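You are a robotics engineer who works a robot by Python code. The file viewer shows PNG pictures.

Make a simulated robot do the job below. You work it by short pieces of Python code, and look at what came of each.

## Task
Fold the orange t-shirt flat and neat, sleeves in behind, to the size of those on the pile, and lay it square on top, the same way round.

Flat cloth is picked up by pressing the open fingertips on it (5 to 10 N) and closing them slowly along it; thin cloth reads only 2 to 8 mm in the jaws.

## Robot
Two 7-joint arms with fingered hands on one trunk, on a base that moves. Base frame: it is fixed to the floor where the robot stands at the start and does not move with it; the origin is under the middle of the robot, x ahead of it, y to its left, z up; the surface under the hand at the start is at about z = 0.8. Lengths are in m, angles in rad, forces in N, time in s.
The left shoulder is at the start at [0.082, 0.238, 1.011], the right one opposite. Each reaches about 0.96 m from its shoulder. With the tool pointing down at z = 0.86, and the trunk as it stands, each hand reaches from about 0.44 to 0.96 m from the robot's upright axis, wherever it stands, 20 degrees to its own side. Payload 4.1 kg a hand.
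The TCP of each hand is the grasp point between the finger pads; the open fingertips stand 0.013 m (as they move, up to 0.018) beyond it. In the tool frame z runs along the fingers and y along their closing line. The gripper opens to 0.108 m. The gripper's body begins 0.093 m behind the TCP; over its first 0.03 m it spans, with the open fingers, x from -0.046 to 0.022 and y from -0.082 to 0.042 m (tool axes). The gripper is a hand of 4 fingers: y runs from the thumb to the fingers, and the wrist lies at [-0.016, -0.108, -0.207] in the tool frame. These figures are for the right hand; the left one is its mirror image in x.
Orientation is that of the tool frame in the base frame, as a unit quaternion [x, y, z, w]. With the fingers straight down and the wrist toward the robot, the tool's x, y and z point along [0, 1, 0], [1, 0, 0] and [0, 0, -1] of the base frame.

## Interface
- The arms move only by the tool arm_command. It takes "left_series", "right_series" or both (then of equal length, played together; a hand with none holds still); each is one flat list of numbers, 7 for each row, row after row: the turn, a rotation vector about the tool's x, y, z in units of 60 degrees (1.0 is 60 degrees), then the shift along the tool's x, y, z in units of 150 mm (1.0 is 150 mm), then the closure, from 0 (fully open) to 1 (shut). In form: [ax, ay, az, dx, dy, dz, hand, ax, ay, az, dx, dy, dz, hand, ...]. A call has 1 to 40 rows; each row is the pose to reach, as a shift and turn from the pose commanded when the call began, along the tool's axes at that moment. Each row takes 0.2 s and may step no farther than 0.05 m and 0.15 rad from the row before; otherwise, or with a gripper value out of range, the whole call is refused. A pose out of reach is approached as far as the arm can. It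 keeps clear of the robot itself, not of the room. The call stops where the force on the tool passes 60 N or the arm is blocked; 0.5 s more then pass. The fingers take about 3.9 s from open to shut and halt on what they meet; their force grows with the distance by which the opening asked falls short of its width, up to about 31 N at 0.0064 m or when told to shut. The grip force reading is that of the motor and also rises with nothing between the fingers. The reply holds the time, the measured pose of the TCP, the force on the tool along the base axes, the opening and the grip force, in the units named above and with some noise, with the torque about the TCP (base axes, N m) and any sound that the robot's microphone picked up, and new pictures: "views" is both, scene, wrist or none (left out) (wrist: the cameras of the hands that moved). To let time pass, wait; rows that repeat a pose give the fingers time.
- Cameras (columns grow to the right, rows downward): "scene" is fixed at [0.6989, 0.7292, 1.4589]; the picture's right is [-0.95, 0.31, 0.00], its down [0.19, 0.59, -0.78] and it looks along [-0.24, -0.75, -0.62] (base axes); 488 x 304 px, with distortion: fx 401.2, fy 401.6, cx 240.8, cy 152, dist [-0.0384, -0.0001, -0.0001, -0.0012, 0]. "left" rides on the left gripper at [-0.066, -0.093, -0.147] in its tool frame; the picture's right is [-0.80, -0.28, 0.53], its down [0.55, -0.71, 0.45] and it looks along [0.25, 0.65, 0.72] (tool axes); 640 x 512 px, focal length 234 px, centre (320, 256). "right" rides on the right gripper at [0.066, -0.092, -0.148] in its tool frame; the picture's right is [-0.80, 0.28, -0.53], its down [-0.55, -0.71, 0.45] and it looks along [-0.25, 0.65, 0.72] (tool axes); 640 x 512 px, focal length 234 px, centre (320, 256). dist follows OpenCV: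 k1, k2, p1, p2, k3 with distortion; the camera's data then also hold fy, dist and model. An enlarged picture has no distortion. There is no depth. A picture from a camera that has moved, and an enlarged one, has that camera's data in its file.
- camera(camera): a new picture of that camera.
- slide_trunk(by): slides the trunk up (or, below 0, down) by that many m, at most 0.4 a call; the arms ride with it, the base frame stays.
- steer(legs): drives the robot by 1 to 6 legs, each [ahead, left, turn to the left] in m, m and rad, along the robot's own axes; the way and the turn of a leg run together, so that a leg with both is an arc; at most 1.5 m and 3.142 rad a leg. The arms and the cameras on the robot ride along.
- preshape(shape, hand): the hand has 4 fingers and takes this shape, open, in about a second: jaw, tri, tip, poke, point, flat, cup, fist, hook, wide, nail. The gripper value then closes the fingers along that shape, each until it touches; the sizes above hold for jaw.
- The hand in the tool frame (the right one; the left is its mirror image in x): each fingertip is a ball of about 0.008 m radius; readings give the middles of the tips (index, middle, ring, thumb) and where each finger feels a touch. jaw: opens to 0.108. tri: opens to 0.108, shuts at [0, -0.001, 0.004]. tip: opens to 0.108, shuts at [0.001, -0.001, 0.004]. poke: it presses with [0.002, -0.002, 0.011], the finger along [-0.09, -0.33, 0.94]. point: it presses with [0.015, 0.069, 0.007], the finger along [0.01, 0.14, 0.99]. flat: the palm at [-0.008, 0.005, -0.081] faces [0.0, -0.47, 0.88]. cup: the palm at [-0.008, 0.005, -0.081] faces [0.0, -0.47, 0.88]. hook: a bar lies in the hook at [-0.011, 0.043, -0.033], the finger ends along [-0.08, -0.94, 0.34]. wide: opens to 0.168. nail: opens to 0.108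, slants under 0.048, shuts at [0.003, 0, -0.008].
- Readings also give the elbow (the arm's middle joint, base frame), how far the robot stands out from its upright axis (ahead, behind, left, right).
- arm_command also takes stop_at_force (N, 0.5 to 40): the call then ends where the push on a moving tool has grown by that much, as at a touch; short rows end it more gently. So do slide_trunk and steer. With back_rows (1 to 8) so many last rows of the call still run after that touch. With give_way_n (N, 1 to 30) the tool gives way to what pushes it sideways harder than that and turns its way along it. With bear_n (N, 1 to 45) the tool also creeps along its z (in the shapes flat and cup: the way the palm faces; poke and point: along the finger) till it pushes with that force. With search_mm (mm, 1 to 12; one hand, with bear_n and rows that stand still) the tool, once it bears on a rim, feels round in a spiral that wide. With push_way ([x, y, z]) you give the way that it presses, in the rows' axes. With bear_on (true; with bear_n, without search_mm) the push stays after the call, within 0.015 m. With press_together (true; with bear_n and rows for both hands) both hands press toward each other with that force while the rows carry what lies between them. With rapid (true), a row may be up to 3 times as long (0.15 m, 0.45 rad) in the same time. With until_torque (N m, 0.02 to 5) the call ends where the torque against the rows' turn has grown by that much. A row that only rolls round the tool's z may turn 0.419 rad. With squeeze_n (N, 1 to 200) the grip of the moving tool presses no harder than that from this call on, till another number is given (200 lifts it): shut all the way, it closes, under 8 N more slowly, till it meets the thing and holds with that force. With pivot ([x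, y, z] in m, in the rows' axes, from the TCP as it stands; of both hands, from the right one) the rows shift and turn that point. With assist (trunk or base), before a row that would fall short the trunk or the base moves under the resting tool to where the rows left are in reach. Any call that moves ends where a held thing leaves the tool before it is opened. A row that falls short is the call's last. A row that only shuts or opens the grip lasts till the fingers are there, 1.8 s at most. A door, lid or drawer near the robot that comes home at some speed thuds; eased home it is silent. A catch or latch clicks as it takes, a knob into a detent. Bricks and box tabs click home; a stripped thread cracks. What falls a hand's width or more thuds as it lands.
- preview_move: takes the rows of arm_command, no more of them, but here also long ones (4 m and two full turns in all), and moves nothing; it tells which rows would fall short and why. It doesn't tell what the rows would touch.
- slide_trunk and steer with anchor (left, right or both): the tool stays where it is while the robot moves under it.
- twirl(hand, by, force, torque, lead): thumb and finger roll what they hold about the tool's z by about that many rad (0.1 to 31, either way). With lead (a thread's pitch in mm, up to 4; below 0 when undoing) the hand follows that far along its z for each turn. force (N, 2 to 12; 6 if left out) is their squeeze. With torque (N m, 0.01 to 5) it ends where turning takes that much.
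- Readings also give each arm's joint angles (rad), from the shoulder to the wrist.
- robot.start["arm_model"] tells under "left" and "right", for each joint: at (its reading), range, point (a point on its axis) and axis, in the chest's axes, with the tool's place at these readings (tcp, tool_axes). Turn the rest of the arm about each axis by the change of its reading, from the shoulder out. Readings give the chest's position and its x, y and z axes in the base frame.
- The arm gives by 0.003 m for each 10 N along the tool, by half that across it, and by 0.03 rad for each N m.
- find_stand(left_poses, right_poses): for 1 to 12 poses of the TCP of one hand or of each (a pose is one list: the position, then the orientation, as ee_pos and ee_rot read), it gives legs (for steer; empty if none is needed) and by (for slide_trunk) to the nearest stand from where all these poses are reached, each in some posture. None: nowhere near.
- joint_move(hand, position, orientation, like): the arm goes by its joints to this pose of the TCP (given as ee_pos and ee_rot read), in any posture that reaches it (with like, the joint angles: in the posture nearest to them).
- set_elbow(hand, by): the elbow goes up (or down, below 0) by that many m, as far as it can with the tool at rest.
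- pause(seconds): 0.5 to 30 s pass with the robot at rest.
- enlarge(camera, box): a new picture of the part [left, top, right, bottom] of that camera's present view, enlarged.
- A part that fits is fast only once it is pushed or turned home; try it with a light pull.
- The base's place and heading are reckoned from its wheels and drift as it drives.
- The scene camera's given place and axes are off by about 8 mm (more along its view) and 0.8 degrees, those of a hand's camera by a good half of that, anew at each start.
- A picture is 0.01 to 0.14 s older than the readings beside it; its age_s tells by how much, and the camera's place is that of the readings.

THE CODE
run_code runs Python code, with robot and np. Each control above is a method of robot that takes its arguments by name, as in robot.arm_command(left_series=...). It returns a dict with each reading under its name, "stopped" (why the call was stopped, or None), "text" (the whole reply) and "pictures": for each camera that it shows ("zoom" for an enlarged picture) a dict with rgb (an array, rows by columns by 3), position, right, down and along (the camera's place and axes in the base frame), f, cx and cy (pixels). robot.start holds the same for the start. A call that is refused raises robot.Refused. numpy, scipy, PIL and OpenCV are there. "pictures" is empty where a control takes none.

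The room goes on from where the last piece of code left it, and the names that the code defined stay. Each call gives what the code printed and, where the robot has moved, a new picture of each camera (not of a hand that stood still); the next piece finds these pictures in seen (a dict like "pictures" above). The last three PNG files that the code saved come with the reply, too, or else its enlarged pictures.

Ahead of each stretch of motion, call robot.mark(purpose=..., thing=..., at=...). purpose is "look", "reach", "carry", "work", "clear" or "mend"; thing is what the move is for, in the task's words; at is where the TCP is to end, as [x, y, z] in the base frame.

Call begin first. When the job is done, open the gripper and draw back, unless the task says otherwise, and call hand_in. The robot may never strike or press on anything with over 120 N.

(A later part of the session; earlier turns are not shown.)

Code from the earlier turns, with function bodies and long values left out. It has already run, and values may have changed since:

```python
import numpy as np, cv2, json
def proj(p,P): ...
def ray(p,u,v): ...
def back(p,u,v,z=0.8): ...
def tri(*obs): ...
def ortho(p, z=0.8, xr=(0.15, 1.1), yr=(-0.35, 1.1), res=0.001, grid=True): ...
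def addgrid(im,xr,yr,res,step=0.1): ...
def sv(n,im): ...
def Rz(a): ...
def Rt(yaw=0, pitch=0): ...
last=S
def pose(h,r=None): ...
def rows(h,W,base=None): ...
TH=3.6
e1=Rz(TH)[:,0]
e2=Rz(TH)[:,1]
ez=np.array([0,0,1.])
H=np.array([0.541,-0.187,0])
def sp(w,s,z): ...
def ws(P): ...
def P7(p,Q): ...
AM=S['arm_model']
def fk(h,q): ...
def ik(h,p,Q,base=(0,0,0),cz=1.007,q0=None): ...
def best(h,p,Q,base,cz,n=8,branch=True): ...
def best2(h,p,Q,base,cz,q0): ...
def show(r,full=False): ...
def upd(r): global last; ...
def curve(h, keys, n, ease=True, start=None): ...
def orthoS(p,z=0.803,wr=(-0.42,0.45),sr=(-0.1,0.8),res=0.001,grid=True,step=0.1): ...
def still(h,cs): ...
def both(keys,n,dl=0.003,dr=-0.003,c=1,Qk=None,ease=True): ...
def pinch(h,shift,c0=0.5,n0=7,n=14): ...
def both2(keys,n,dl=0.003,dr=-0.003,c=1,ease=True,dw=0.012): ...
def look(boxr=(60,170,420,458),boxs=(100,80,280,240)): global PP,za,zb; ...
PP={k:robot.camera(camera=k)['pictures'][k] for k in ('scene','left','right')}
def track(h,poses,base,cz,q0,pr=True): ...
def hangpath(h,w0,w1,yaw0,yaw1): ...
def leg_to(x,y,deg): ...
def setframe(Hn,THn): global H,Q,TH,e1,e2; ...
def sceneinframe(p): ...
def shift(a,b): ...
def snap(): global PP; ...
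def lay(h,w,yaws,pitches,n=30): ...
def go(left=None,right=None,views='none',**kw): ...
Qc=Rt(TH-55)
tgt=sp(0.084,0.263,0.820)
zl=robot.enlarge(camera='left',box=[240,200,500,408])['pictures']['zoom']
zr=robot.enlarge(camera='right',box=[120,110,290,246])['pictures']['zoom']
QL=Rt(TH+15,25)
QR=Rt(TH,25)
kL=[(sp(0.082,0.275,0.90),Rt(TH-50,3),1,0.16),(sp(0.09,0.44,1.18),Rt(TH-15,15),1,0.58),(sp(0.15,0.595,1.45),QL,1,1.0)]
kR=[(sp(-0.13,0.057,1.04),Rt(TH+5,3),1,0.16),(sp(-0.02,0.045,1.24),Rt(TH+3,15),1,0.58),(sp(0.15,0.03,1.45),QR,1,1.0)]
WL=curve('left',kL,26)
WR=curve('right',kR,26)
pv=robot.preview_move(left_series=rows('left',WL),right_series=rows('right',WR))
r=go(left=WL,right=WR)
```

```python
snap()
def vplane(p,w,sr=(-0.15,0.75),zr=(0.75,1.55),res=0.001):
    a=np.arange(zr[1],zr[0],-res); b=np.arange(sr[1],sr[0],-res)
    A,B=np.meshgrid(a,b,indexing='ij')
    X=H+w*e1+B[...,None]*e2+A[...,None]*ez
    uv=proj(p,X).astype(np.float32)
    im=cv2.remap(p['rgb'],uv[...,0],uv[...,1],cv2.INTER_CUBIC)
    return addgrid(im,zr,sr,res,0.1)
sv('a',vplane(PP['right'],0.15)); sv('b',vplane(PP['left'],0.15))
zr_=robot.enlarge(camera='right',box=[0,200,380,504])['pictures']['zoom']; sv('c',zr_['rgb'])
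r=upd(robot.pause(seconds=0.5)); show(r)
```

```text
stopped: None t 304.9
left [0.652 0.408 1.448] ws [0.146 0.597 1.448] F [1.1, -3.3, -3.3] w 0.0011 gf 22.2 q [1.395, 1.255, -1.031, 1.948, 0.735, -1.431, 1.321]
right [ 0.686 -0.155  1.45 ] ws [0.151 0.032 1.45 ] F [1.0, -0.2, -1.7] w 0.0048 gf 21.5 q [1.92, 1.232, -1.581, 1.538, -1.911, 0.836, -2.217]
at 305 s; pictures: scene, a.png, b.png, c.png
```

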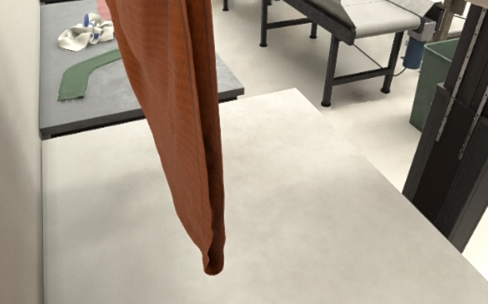

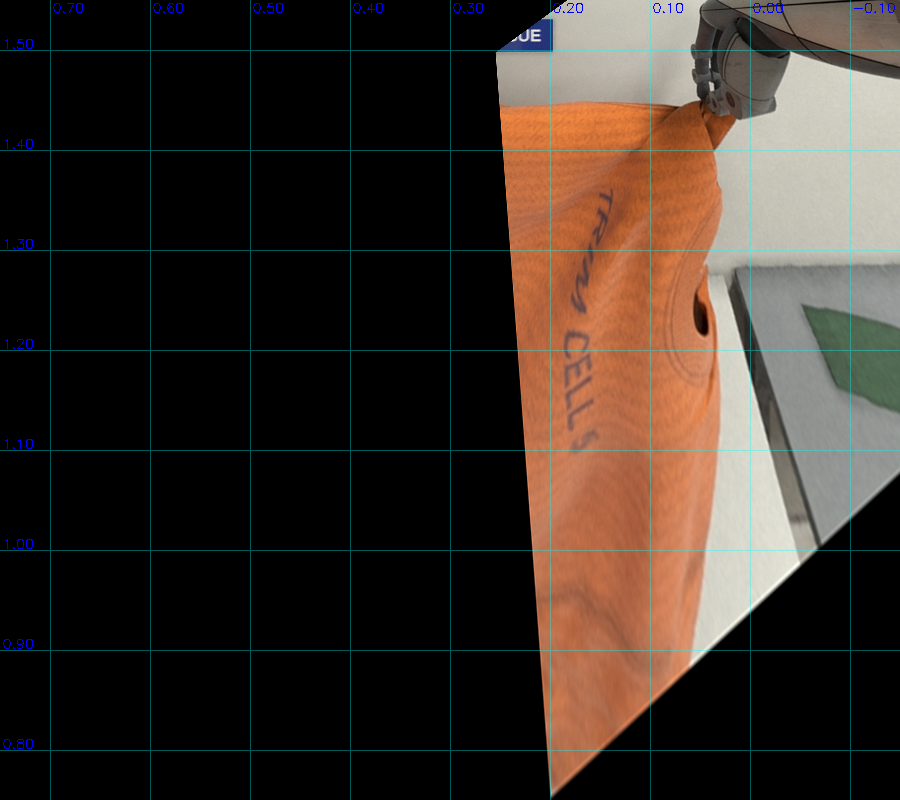

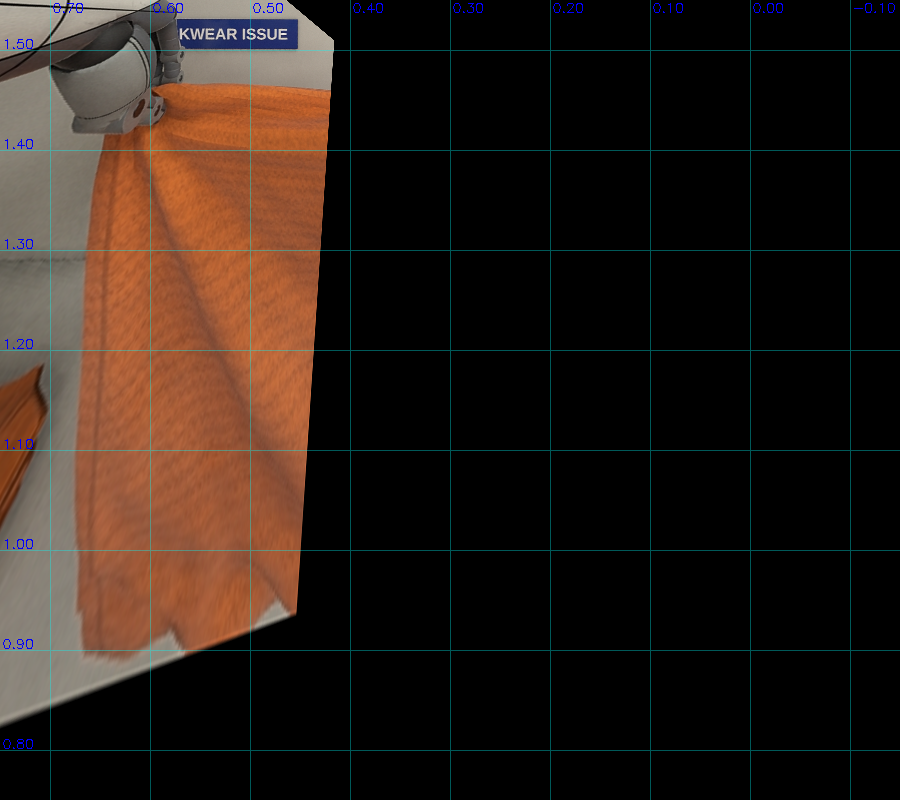

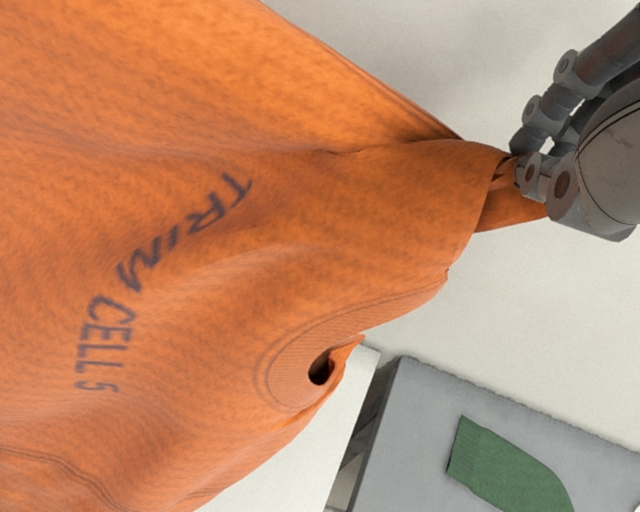

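```python
def both(keys,n,yl=15,yr=0):
    kL=[(sp(w,sl,z),Rt(TH+yl,p),1,f) for (w,sl,sr,z,p,f) in keys]
    kR=[(sp(w,sr,z),Rt(TH+yr,p),1,f) for (w,sl,sr,z,p,f) in keys]
    return curve('left',kL,n),curve('right',kR,n)
for wB,pB in ((-0.17,-10),(-0.20,-20),(-0.22,-25)):
    WL,WR=both([(-0.03+0.3*(wB+0.17),0.602,0.027,1.29,8,0.52),(wB+0.05,0.602,0.027,1.19,pB+6,0.87),(wB,0.602,0.027,1.175,pB,1.0)],24)
    pv=robot.preview_move(left_series=rows('left',WL),right_series=rows('right',WR)); print(wB,pB,pv['text'][:400])
zs=robot.enlarge(camera='scene',box=[120,130,320,290])['pictures']['zoom']; sv('a',cv2.resize(zs['rgb'],None,fx=2,fy=2,interpolation=cv2.INTER_CUBIC))
zr_=robot.enlarge(camera='right',box=[0,380,165,512])['pictures']['zoom']; sv('b',zr_['rgb'])
```

```text
-0.17 -10 left hand would fall short: row 17, 18, 19, 20, 21, 22, 23, 24 (row 17: joint 4, 6 at its end (1 is at the shoulder); short by 0.006 m and 0.0 rad; another posture of the arm reaches the last pose; with assist the robot looks for a place from which the rows are in reach)
left fingertips at the last pose, as now bent (base frame): [[0.349, 0.39, 1.169], [0.341, 0.407, 1.17], [0.332, 0.424, 1.174], 
-0.2 -20 left hand would fall short: row 16, 17, 18, 19, 20, 21, 22, 23, 24 (row 16: joint 4, 6 at its end (1 is at the shoulder); short by 0.012 m and 0.017 rad; another posture of the arm reaches the last pose; with assist the robot looks for a place from which the rows are in reach)
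left fingertips at the last pose, as now bent (base frame): [[0.318, 0.388, 1.167], [0.31, 0.405, 1.169], [0.301, 0.422, 1
-0.22 -25 left hand would fall short: row 15, 16, 17, 18, 19, 20, 21, 22, 23, 24 (row 15: joint 4, 6 at its end (1 is at the shoulder); short by 0.013 m and 0.035 rad; another posture of the arm reaches the last pose; with assist the robot looks for a place from which the rows are in reach)
left fingertips at the last pose, as now bent (base frame): [[0.297, 0.387, 1.166], [0.289, 0.404, 1.168], [0.281, 0.4
at 305 s; pictures: scene, a.png, b.png
```

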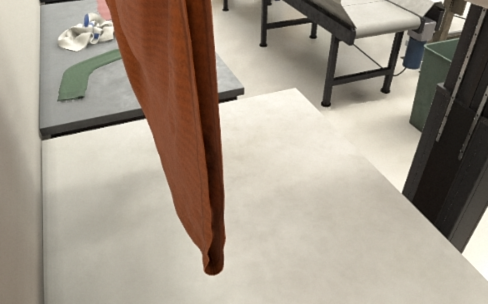

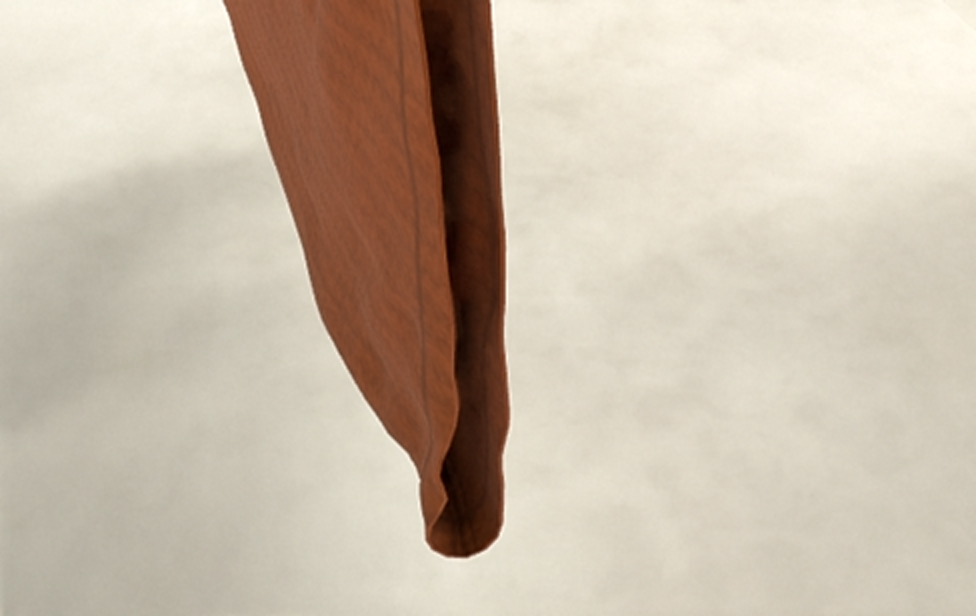

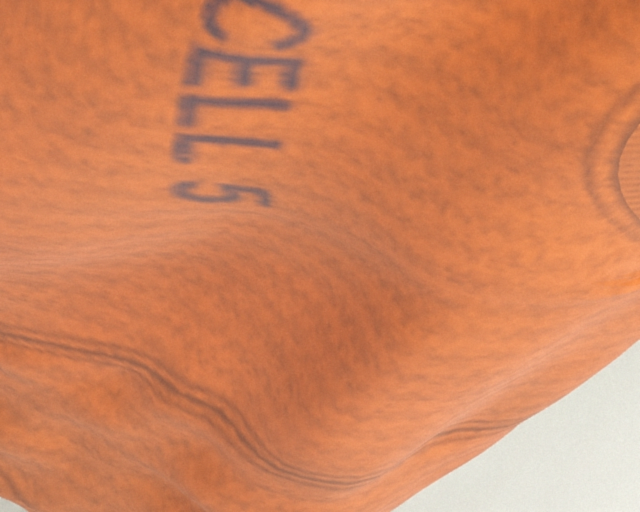

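```python
print(AM['left']['range'],AM['right']['range'])
np.set_printoptions(precision=2,suppress=True,linewidth=160)
for bx in (-0.24,-0.28):
  print('BASE',bx)
  for h,s,y in (('left',0.602,10),('right',0.027,0)):
    P1=[(sp(w,s,z),Rt(TH+y,p)) for w,z,p in ((0.15,1.45,25),(0.0,1.32,12),(-0.12,1.22,3),(-0.21,1.17,-3))]
    q=track(h,P1,(bx,0.065,0.7),1.40,last[h+'_joint angles'])
    P2=[(sp(w,s,z),Rt(TH+y,p)) for w,z,p in ((-0.21,1.17,-3),(-0.05,1.05,15),(0.08,0.90,30),(0.17,0.83,40))]
    q=track(h,P2,(bx,0.065,0.7),1.18,q)
np.set_printoptions(precision=3)
```

```text
[[-1.15192, 2.96706], [-0.40143, 2.56563], [-2.56563, 2.56563], [0.03491, 2.51327], [-2.86234, 2.86234], [-2.00713, 2.00713], [-3.00197, 3.00197]] [[-1.15192, 2.96706], [-0.40143, 2.56563], [-2.56563, 2.56563], [0.03491, 2.51327], [-2.86234, 2.86234], [-2.00713, 2.00713], [-3.00197, 3.00197]]
BASE -0.24
   l [0.15 0.6  1.45] [ 1.51  0.95 -1.11  1.24  0.8  -1.07  0.97] err 0.0 el [0.17 0.51 1.47]
   l [0.   0.6  1.32] [ 1.28  1.23 -1.12  1.87  0.86 -1.26  1.25] err 0.0 el [0.09 0.6  1.44]
   l [-0.12  0.6   1.22] [ 1.07  1.38 -1.11  2.22  0.84 -1.3   1.43] err 0.0 el [0.03 0.64 1.42]
   l [-0.21  0.6   1.17] [ 0.85  1.45 -1.03  2.43  0.81 -1.34  1.51] err 0.0 el [-0.01  0.66  1.4 ]
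   l [-0.21  0.6   1.17] [ 1.27  1.53 -0.75  2.33  1.43 -1.62  1.32] err 0.0 el [-0.    0.65  1.27]
   l [-0.05  0.6   1.05] [ 1.02  1.26 -0.97  2.08  0.65 -1.31  1.35] err 0.0 el [0.06 0.62 1.17]
   l [0.08 0.6  0.9 ] [ 0.85  0.92 -1.07  1.5   0.   -0.9   1.53] err 0.0 el [0.1  0.56 1.05]
   l [0.17 0.6  0.83] [ 0.9   0.62 -1.12  0.78 -0.56 -0.52  2.  ] err 0.0 el [0.15 0.46 1.  ]
   r [0.15 0.03 1.45] [ 1.77  0.85 -1.47  0.74 -1.61  0.72 -2.8 ] err 0.01 el [ 0.2  -0.31  1.54]
   r [-0.    0.03  1.32] [ 1.73  1.15 -1.57  1.44 -1.81  0.85 -2.34] err 0.0 el [ 0.13 -0.4   1.54]
   r [-0.12  0.03  1.22] [ 1.65  1.28 -1.63  1.82 -1.93  0.91 -2.09] err 0.0 el [ 0.1  -0.44  1.52]
   r [-0.21  0.03  1.17] [ 1.6   1.35 -1.66  2.05 -2.    0.96 -1.95] err 0.0 el [ 0.08 -0.47  1.51]
   r [-0.21  0.03  1.17] [ 1.89  1.45 -1.47  1.89 -1.53  1.27 -2.31] err 0.0 el [ 0.03 -0.47  1.36]
   r [-0.05  0.03  1.05] [ 1.61  1.24 -1.5   1.72 -2.09  0.87 -2.07] err 0.0 el [ 0.11 -0.44  1.29]
   r [0.08 0.03 0.9 ] [ 1.12  0.9  -1.12  1.34 -2.75  0.65 -1.97] err 0.01 el [ 0.16 -0.39  1.12]
   r [0.17 0.03 0.83] [ 0.9   0.43 -0.36  0.68 -2.84  0.17 -2.77] err 0.02 el [ 0.17 -0.27  0.99]
BASE -0.28
   l [0.15 0.6  1.45] [ 1.56  0.83 -1.15  0.98  0.85 -0.98  0.86] err 0.0 el [0.16 0.46 1.48]
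   l [0.   0.6  1.32] [ 1.32  1.15 -1.15  1.71  0.87 -1.21  1.19] err 0.0 el [0.08 0.58 1.44]
   l [-0.12  0.6   1.22] [ 1.14  1.32 -1.18  2.09  0.86 -1.26  1.39] err 0.0 el [0.02 0.63 1.42]
   l [-0.21  0.6   1.17] [ 0.98  1.41 -1.14  2.31  0.84 -1.29  1.48] err 0.0 el [-0.02  0.65  1.41]
   l [-0.21  0.6   1.17] [ 1.34  1.46 -0.85  2.22  1.38 -1.6   1.28] err 0.0 el [-0.02  0.64  1.28]
   l [-0.05  0.6   1.05] [ 1.1   1.21 -1.04  1.94  0.67 -1.25  1.32] err 0.0 el [0.04 0.61 1.18]
   l [0.08 0.6  0.9 ] [ 0.93  0.85 -1.12  1.32  0.03 -0.81  1.52] err 0.0 el [0.09 0.53 1.05]
   l [0.17 0.6  0.83] [ 1.08  0.51 -1.55  0.37 -0.6  -0.35  2.49] err 0.01 el [0.15 0.4  1.03]
   r [0.15 0.03 1.45] [ 1.73  0.69 -1.37  0.44 -1.57  0.7  -3.  ] err 0.19 el [ 0.18 -0.26  1.52]
   r [-0.    0.03  1.32] [ 1.67  1.06 -1.51  1.26 -1.77  0.84 -2.47] err 0.0 el [ 0.12 -0.38  1.52]
   r [-0.12  0.03  1.22] [ 1.6   1.21 -1.57  1.67 -1.89  0.9  -2.2 ] err 0.0 el [ 0.08 -0.43  1.51]
   r [-0.21  0.03  1.17] [ 1.55  1.3  -1.61  1.91 -1.95  0.94 -2.06] err 0.0 el [ 0.06 -0.46  1.5 ]
   r [-0.21  0.03  1.17] [ 1.83  1.38 -1.43  1.77 -1.55  1.26 -2.37] err 0.0 el [ 0.02 -0.46  1.35]
   r [-0.05  0.03  1.05] [ 1.58  1.17 -1.46  1.56 -2.04  0.84 -2.18] err 0.0 el [ 0.09 -0.42  1.28]
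   r [0.08 0.03 0.9 ] [ 1.19  0.82 -1.18  1.12 -2.67  0.53 -2.03] err 0.01 el [ 0.15 -0.36  1.12]
   r [0.17 0.03 0.83] [ 1.2   0.35 -0.84  0.14 -2.86 -0.08 -2.31] err 0.25 el [ 0.18 -0.19  1.07]
at 305 s; pictures: none, as the robot has not moved
```

```python
robot.mark(purpose='work',thing='orange t-shirt, lay the first side flap',at=[float(x) for x in sp(-0.21,0.315,1.17)])
r=upd(robot.steer(legs=[[-0.145,0,0]],anchor='both')); show(r); print(r['robot x, y, heading'])
WL,WR=both([(0.02,0.602,0.027,1.345,14,0.35),(-0.135,0.602,0.027,1.215,2,0.78),(-0.21,0.602,0.027,1.18,-3,1.0)],24,yl=10)
pv=robot.preview_move(left_series=rows('left',WL),right_series=rows('right',WR)); print(pv['text'][:400])
```

```text
stopped: None t 309.1
left [0.654 0.407 1.449] ws [0.148 0.595 1.449] F [0.9, -3.3, -0.9] w 0.0011 gf 21.7 q [1.501, 0.956, -1.121, 1.332, 0.714, -1.189, 1.108]
right [ 0.687 -0.158  1.45 ] ws [0.152 0.029 1.45 ] F [0.6, 0.9, -2.5] w 0.0048 gf 22.6 q [1.787, 0.895, -1.511, 0.84, -1.637, 0.7, -2.716]
[-0.2292, 0.0645, 0.009]
every row is in reach
left fingertips at the last pose, as now bent (base frame): [[0.309, 0.388, 1.175], [0.302, 0.405, 1.176], [0.294, 0.423, 1.179], [0.293, 0.392, 1.178]]
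right fingertips at the last pose, as now bent (base frame): [[0.336, -0.168, 1.175], [0.335, -0.188, 1.175], [0.331, -0.207, 1.179], [0.324, -0.177, 1.179]]
at 309 s; pictures: scene
```

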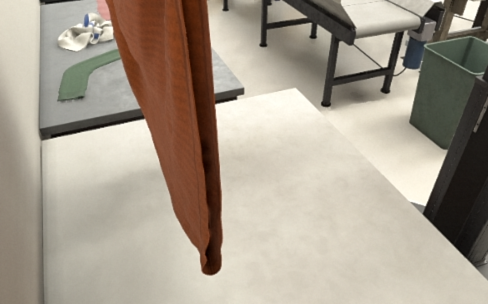

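```python
r=go(left=WL,right=WR); show(r)
snap()
zs=robot.enlarge(camera='scene',box=[170,100,430,304])['pictures']['zoom']; sv('a',cv2.resize(zs['rgb'],None,fx=2,fy=2,interpolation=cv2.INTER_CUBIC))
```

```text
stopped: None t 314.7
left [0.295 0.395 1.18 ] ws [-0.211  0.602  1.18 ] F [-0.9, -0.1, 0.3] w 0.0011 gf 21.9 q [0.942, 1.51, -1.127, 2.475, 0.812, -1.309, 1.566]
right [ 0.324 -0.178  1.18 ] ws [-0.212  0.028  1.18 ] F [0.8, 1.3, -0.7] w 0.0039 gf 21.9 q [1.676, 1.377, -1.737, 2.096, -1.998, 0.934, -1.908]
at 315 s; pictures: scene, right, left, a.png
```

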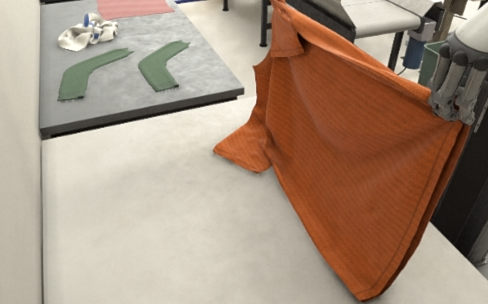

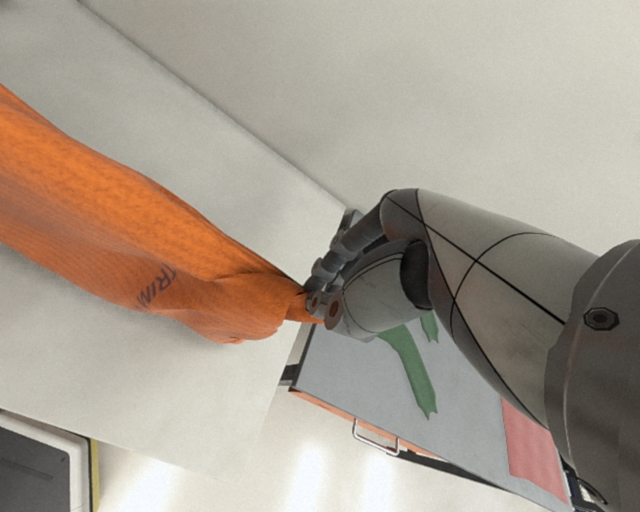

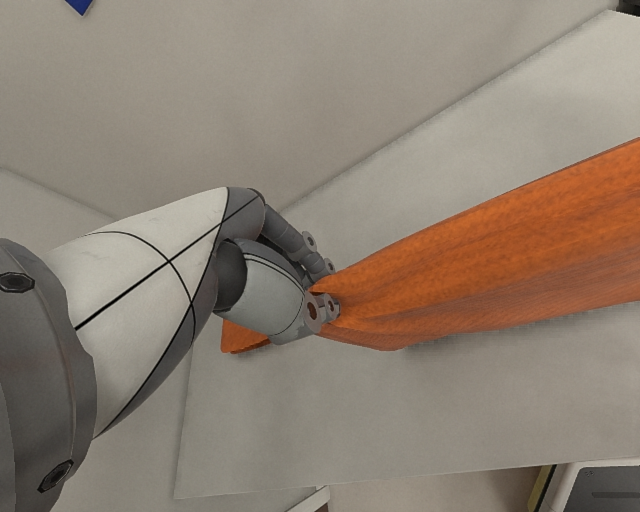

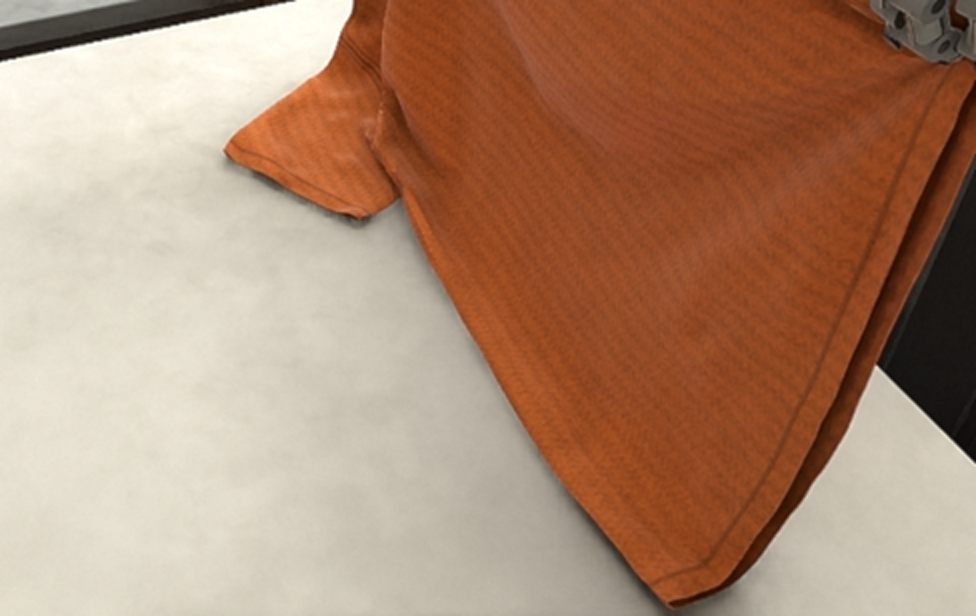

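```python
sv('a',orthoS(PP['scene'],wr=(-0.42,0.2),sr=(-0.1,0.75),res=0.001,step=0.1))
sv('b',orthoS(PP['left'],wr=(-0.42,0.2),sr=(-0.1,0.75),res=0.001,step=0.1))
zs=robot.enlarge(camera='scene',box=[200,0,400,160])['pictures']['zoom']; sv('c',cv2.resize(zs['rgb'],None,fx=2,fy=2,interpolation=cv2.INTER_CUBIC))
p=PP['scene']
for n,(u,v) in dict(hemcorner=(360,301),armpit=(272,166),cuff_in=(262,174),cuff_out=(213,151),mid=(318,251)).items():
    print(n,ws(back(p,u,v,0.805)))
print(ws(p['position']))
```

```text
hemcorner [-0.129  0.615  0.805]
armpit [-0.139  0.215  0.805]
cuff_in [-0.103  0.234  0.805]
cuff_out [-0.02   0.103  0.805]
mid [-0.114  0.489  0.805]
[0.215 0.904 1.459]
at 316 s; pictures: a.png, b.png, c.png
```

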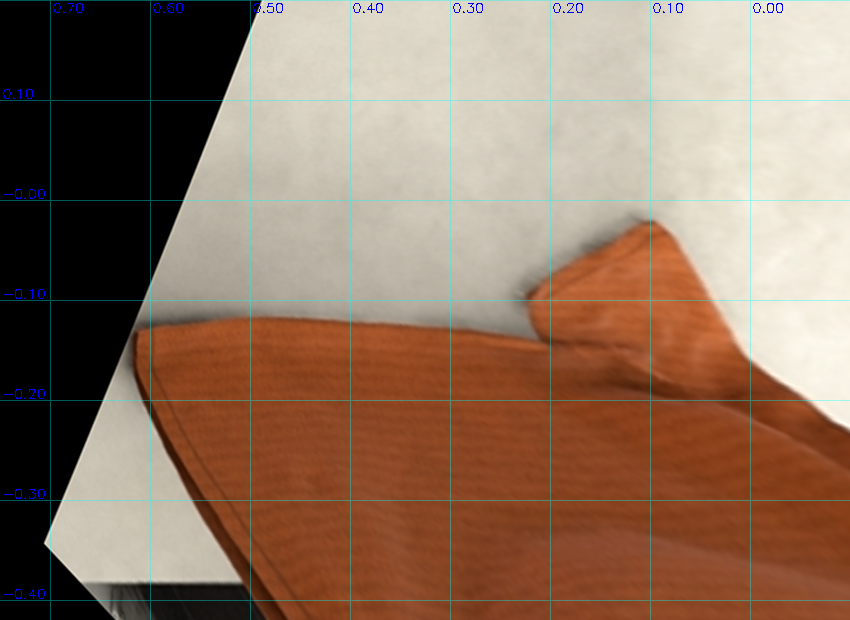

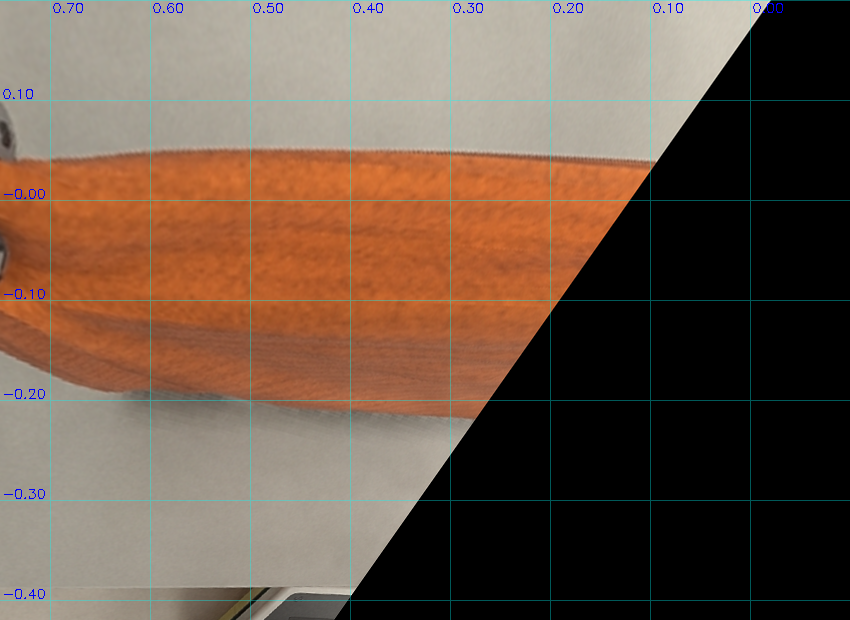

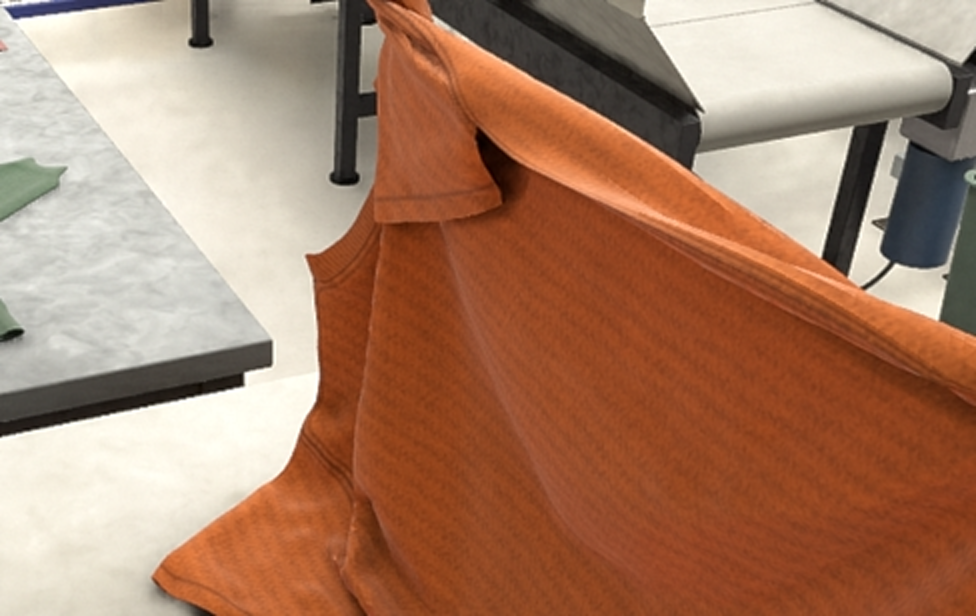

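```python
p=PP['scene']
o1=np.array(p['position']); d1=back(p,213,274,0.8)-o1; d1/=np.linalg.norm(d1)
o2=sp(0.146,0.597,1.449)+Rt(TH+15,25)@np.array([-0.066,-0.093,-0.147]); d2=sp(0.15,0.665,0.895)-o2; d2/=np.linalg.norm(d2)
A=np.array([d1,-d2]).T; t=np.linalg.lstsq(A,o2-o1,rcond=None)[0]
print(ws(o1+t[0]*d1),ws(o2+t[1]*d2))
for z in (0.93,0.95,0.97,0.99,1.01): print(z,ws(back(p,213,274,z)))
zl=robot.enlarge(camera='left',box=[300,280,640,450])['pictures']['zoom']; sv('a',zl['rgb'])
sv('b',orthoS(PP['right'],wr=(-0.42,0.2),sr=(-0.1,0.75),res=0.001,step=0.1))
```

```text
[0.14  0.621 1.038] [0.122 0.628 1.037]
0.93 [0.121 0.547 0.93 ]
0.95 [0.125 0.561 0.95 ]
0.97 [0.128 0.574 0.97 ]
0.99 [0.132 0.588 0.99 ]
1.01 [0.135 0.601 1.01 ]
at 316 s; pictures: a.png, b.png
```

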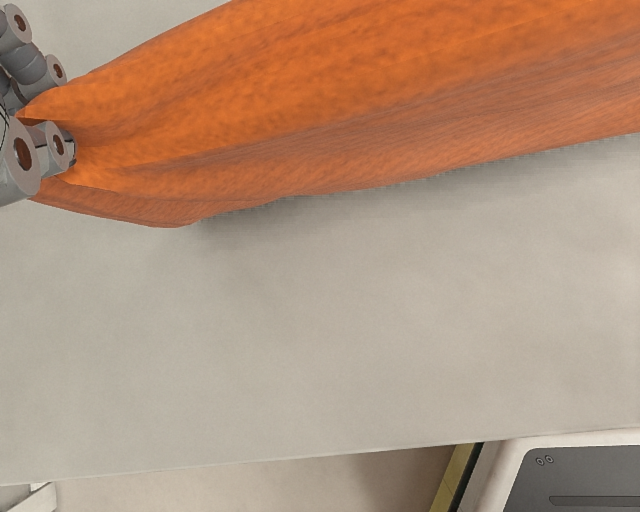

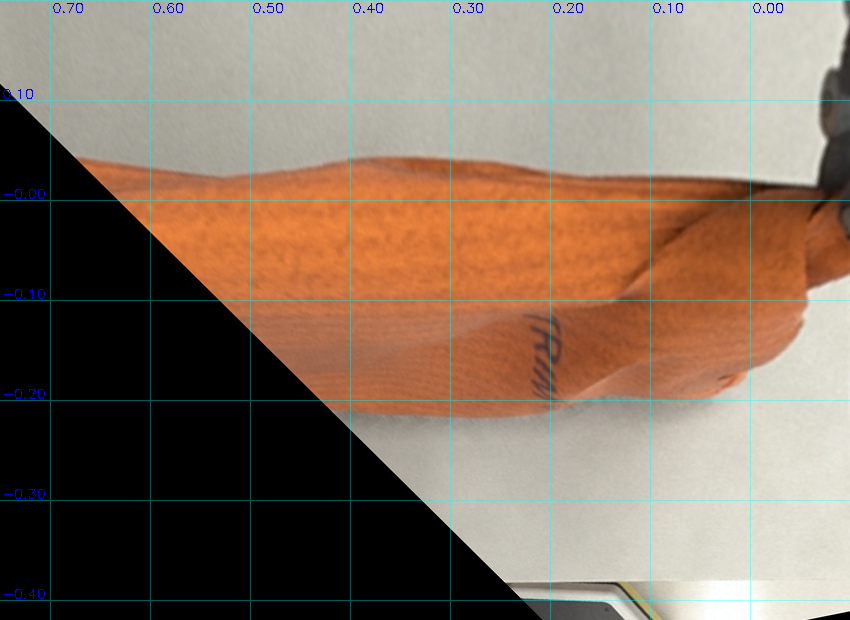

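```python
kL=[(sp(-0.252,0.604,1.118),Rt(TH+10,-14),1,1.0)]
kR=[(sp(-0.247,0.025,1.157),Rt(TH,-8),1,1.0)]
WL=curve('left',kL,6);WR=curve('right',kR,6)
pv=robot.preview_move(left_series=rows('left',WL),right_series=rows('right',WR)); print(pv['text'][:300])
if pv['text'].startswith('every'):
    r=go(left=WL,right=WR); show(r)
    snap()
    sv('a',orthoS(PP['scene'],wr=(-0.42,0.2),sr=(-0.1,0.75),res=0.001,step=0.1))
    sv('b',orthoS(PP['left'],wr=(-0.42,0.2),sr=(-0.1,0.75),res=0.001,step=0.1))
    zs=robot.enlarge(camera='scene',box=[200,80,480,304])['pictures']['zoom']; sv('c',cv2.resize(zs['rgb'],None,fx=2,fy=2,interpolation=cv2.INTER_CUBIC))
```

```text
every row is in reach
left fingertips at the last pose, as now bent (base frame): [[0.266, 0.387, 1.111], [0.26, 0.405, 1.112], [0.252, 0.423, 1.116], [0.251, 0.392, 1.117]]
right fingertips at the last pose, as now bent (base frame): [[0.301, -0.175, 1.151], [0.299, -0.194, 1.152], [0.296, -0.211, 
stopped: None t 317.5
left [0.254 0.396 1.118] ws [-0.252  0.605  1.118] F [-0.3, -2.3, 0.6] w 0.0011 gf 22.2 q [0.86, 1.484, -1.176, 2.454, 0.892, -1.274, 1.531]
right [ 0.29  -0.183  1.157] ws [-0.246  0.025  1.157] F [1.4, 3.5, 1.2] w 0.0039 gf 21.9 q [1.648, 1.377, -1.77, 2.135, -1.974, 0.951, -1.911]
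at 318 s; pictures: scene, right, left, a.png, b.png, c.png
```

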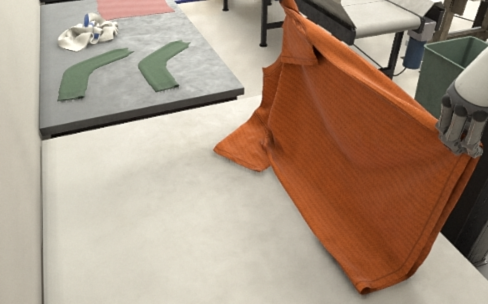

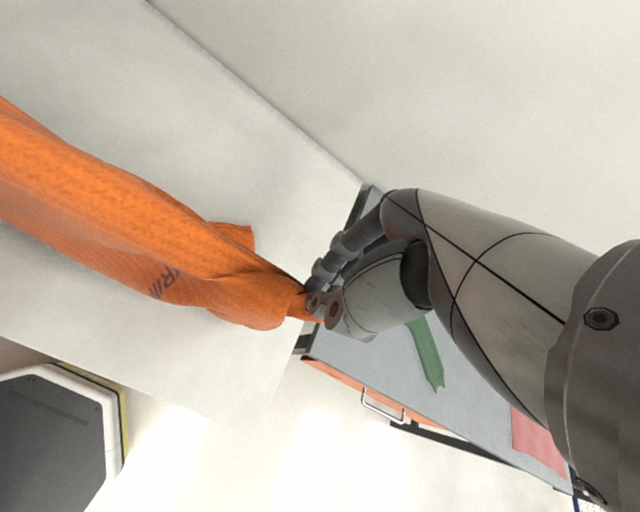

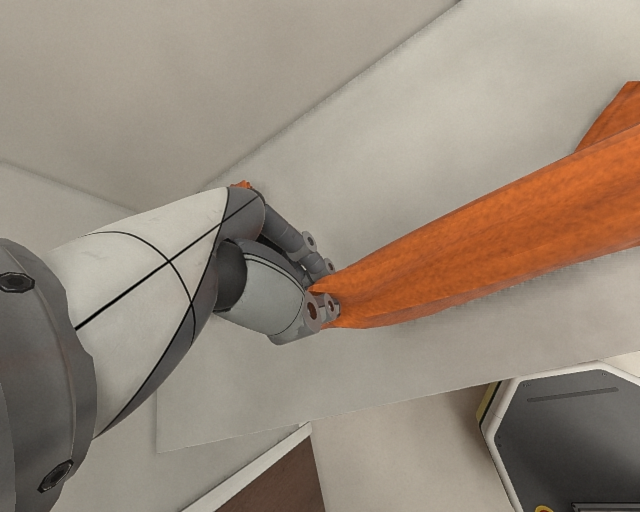

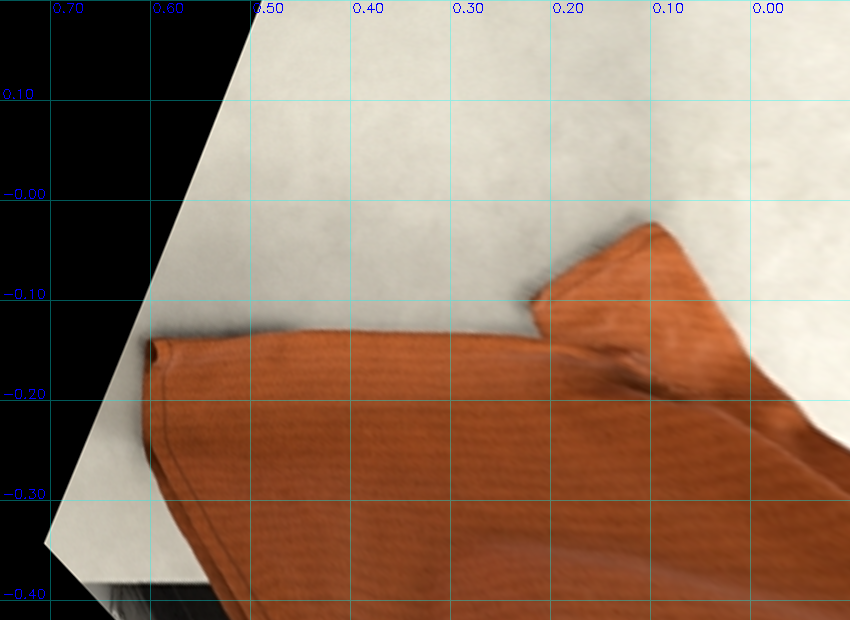

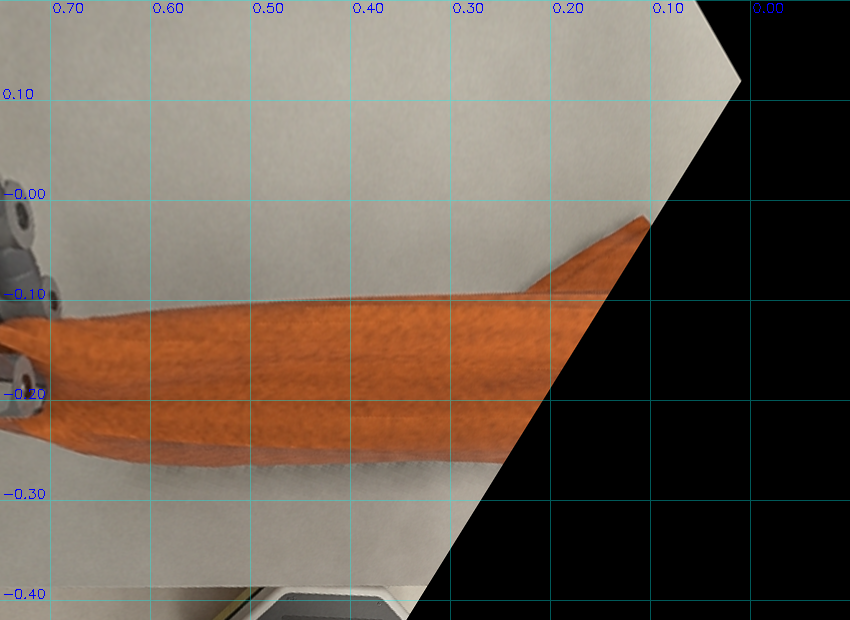

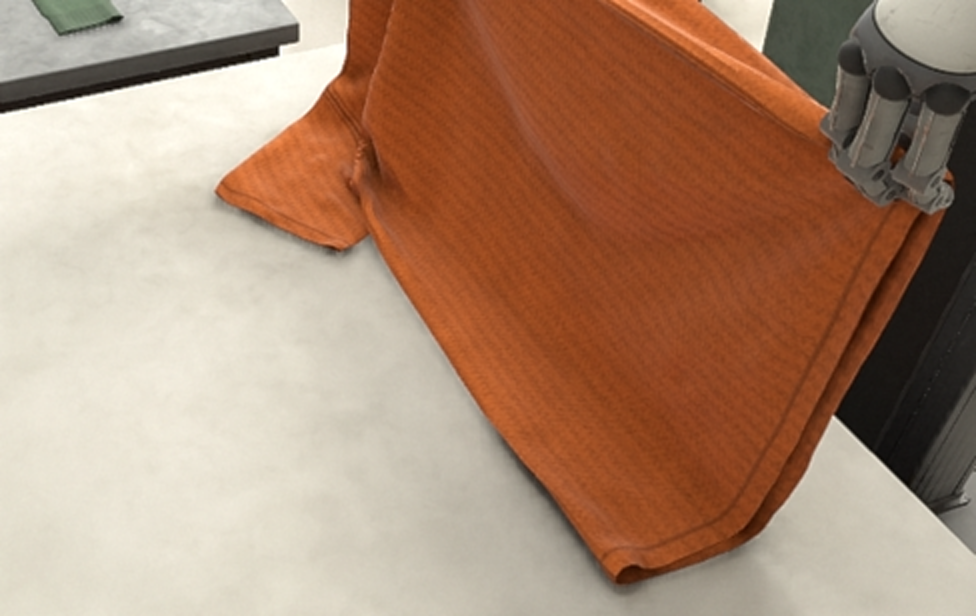

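```python
robot.mark(purpose='work',thing='orange t-shirt, lay the body over the first flap',at=[float(x) for x in sp(0.09,0.315,0.825)])
kL=[(sp(-0.085,0.606,0.965),Rt(TH+8,12),1,1.0)]
kR=[(sp(-0.060,0.024,0.985),Rt(TH,15),1,1.0)]
WL=curve('left',kL,14);WR=curve('right',kR,14)
pv=robot.preview_move(left_series=rows('left',WL),right_series=rows('right',WR)); print(pv['text'][:300])
if pv['text'].startswith('every'):
    r=go(left=WL,right=WR); show(r)
    snap()
    sv('a',orthoS(PP['right'],wr=(-0.42,0.2),sr=(-0.1,0.75),res=0.001,step=0.1))
    sv('b',orthoS(PP['left'],wr=(-0.42,0.2),sr=(-0.1,0.75),res=0.001,step=0.1))
    zs=robot.enlarge(camera='scene',box=[170,60,470,304])['pictures']['zoom']; sv('c',cv2.resize(zs['rgb'],None,fx=2,fy=2,interpolation=cv2.INTER_CUBIC))
```

```text
every row is in reach
left fingertips at the last pose, as now bent (base frame): [[0.435, 0.397, 0.962], [0.428, 0.415, 0.964], [0.42, 0.433, 0.965], [0.419, 0.402, 0.962]]
right fingertips at the last pose, as now bent (base frame): [[0.487, -0.166, 0.984], [0.485, -0.185, 0.983], [0.481, -0.202, 
stopped: None t 321.4
left [0.419 0.405 0.965] ws [-0.086  0.605  0.965] F [1.0, -1.9, 0.4] w 0.0011 gf 21.8 q [0.625, 1.059, -1.232, 1.817, 0.052, -0.974, 1.644]
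right [ 0.474 -0.173  0.984] ws [-0.062  0.025  0.984] F [-0.7, 1.8, -1.1] w 0.0039 gf 21.8 q [1.215, 0.993, -1.634, 1.653, -2.817, 0.75, -1.499]
at 322 s; pictures: scene, right, left, a.png, b.png, c.png
```

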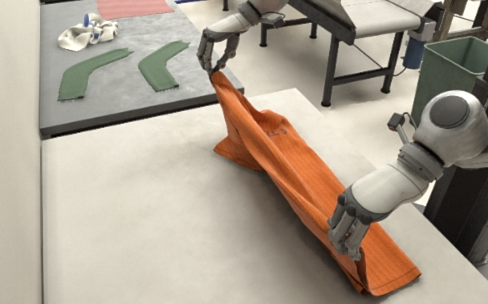

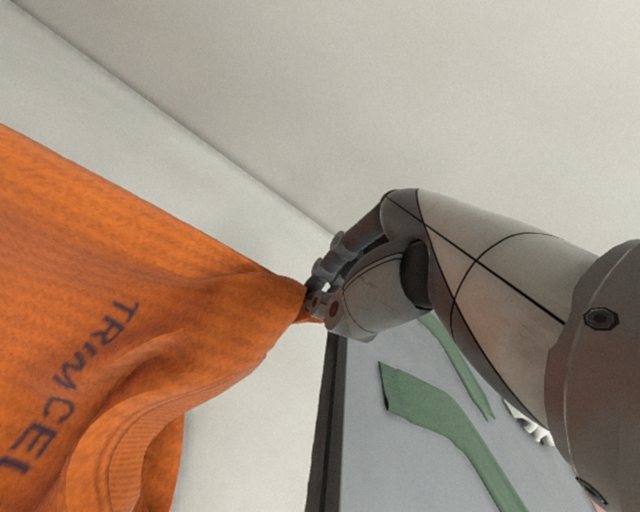

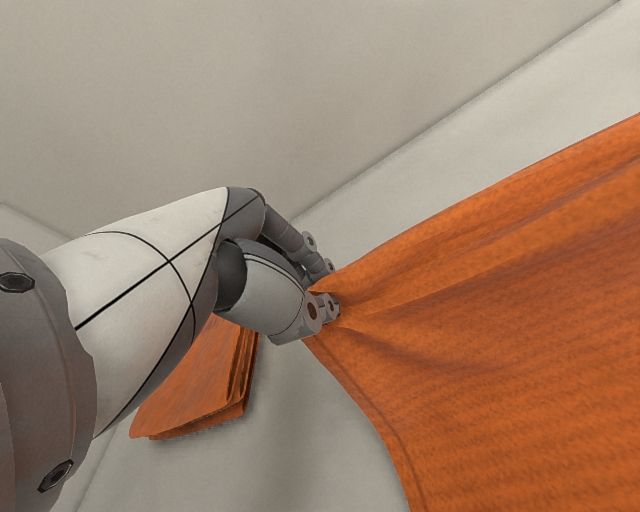

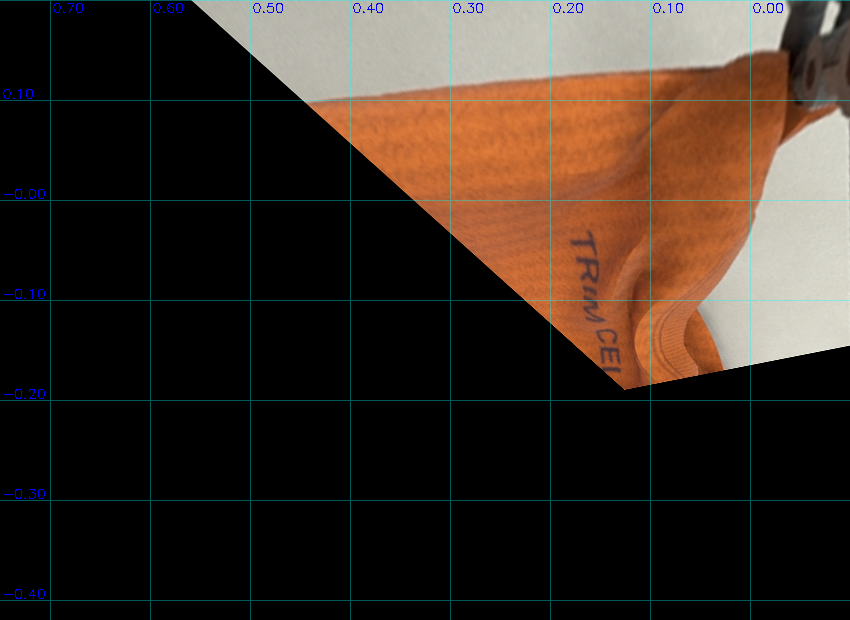

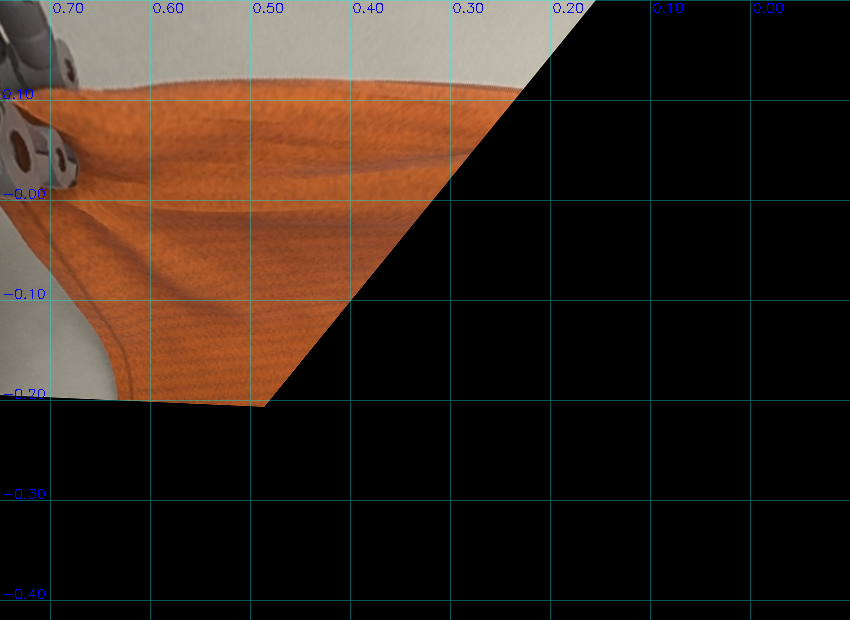

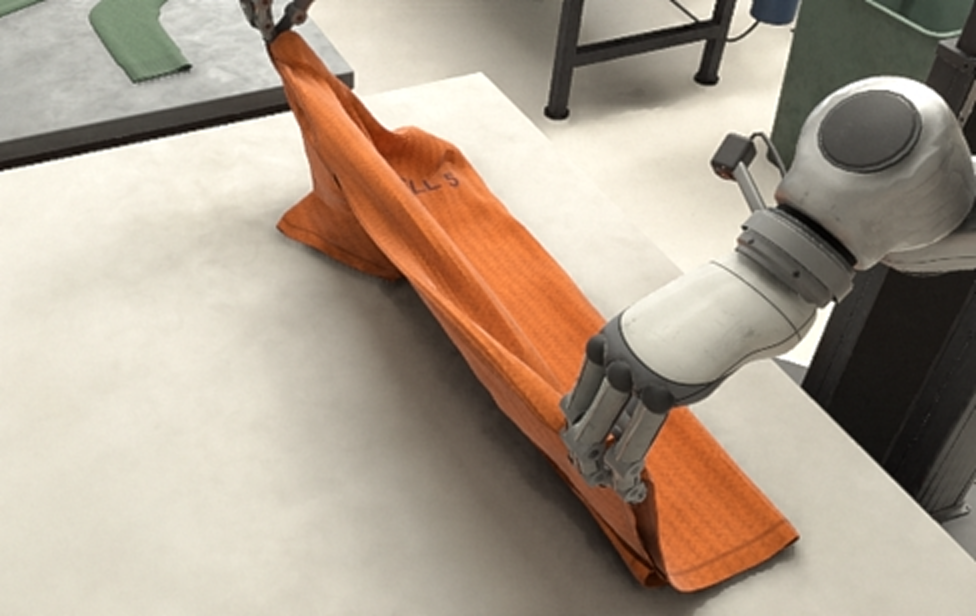

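```python
zs=robot.enlarge(camera='scene',box=[205,60,325,170])['pictures']['zoom']; sv('a',cv2.resize(zs['rgb'],None,fx=2.5,fy=2.5,interpolation=cv2.INTER_CUBIC))
zr_=robot.enlarge(camera='right',box=[0,270,330,512])['pictures']['zoom']; sv('b',zr_['rgb'])
sv('c',orthoS(PP['scene'],z=0.808,wr=(-0.42,0.2),sr=(-0.15,0.75),res=0.001,step=0.1))
```

```text
at 323 s; pictures: a.png, b.png, c.png
```

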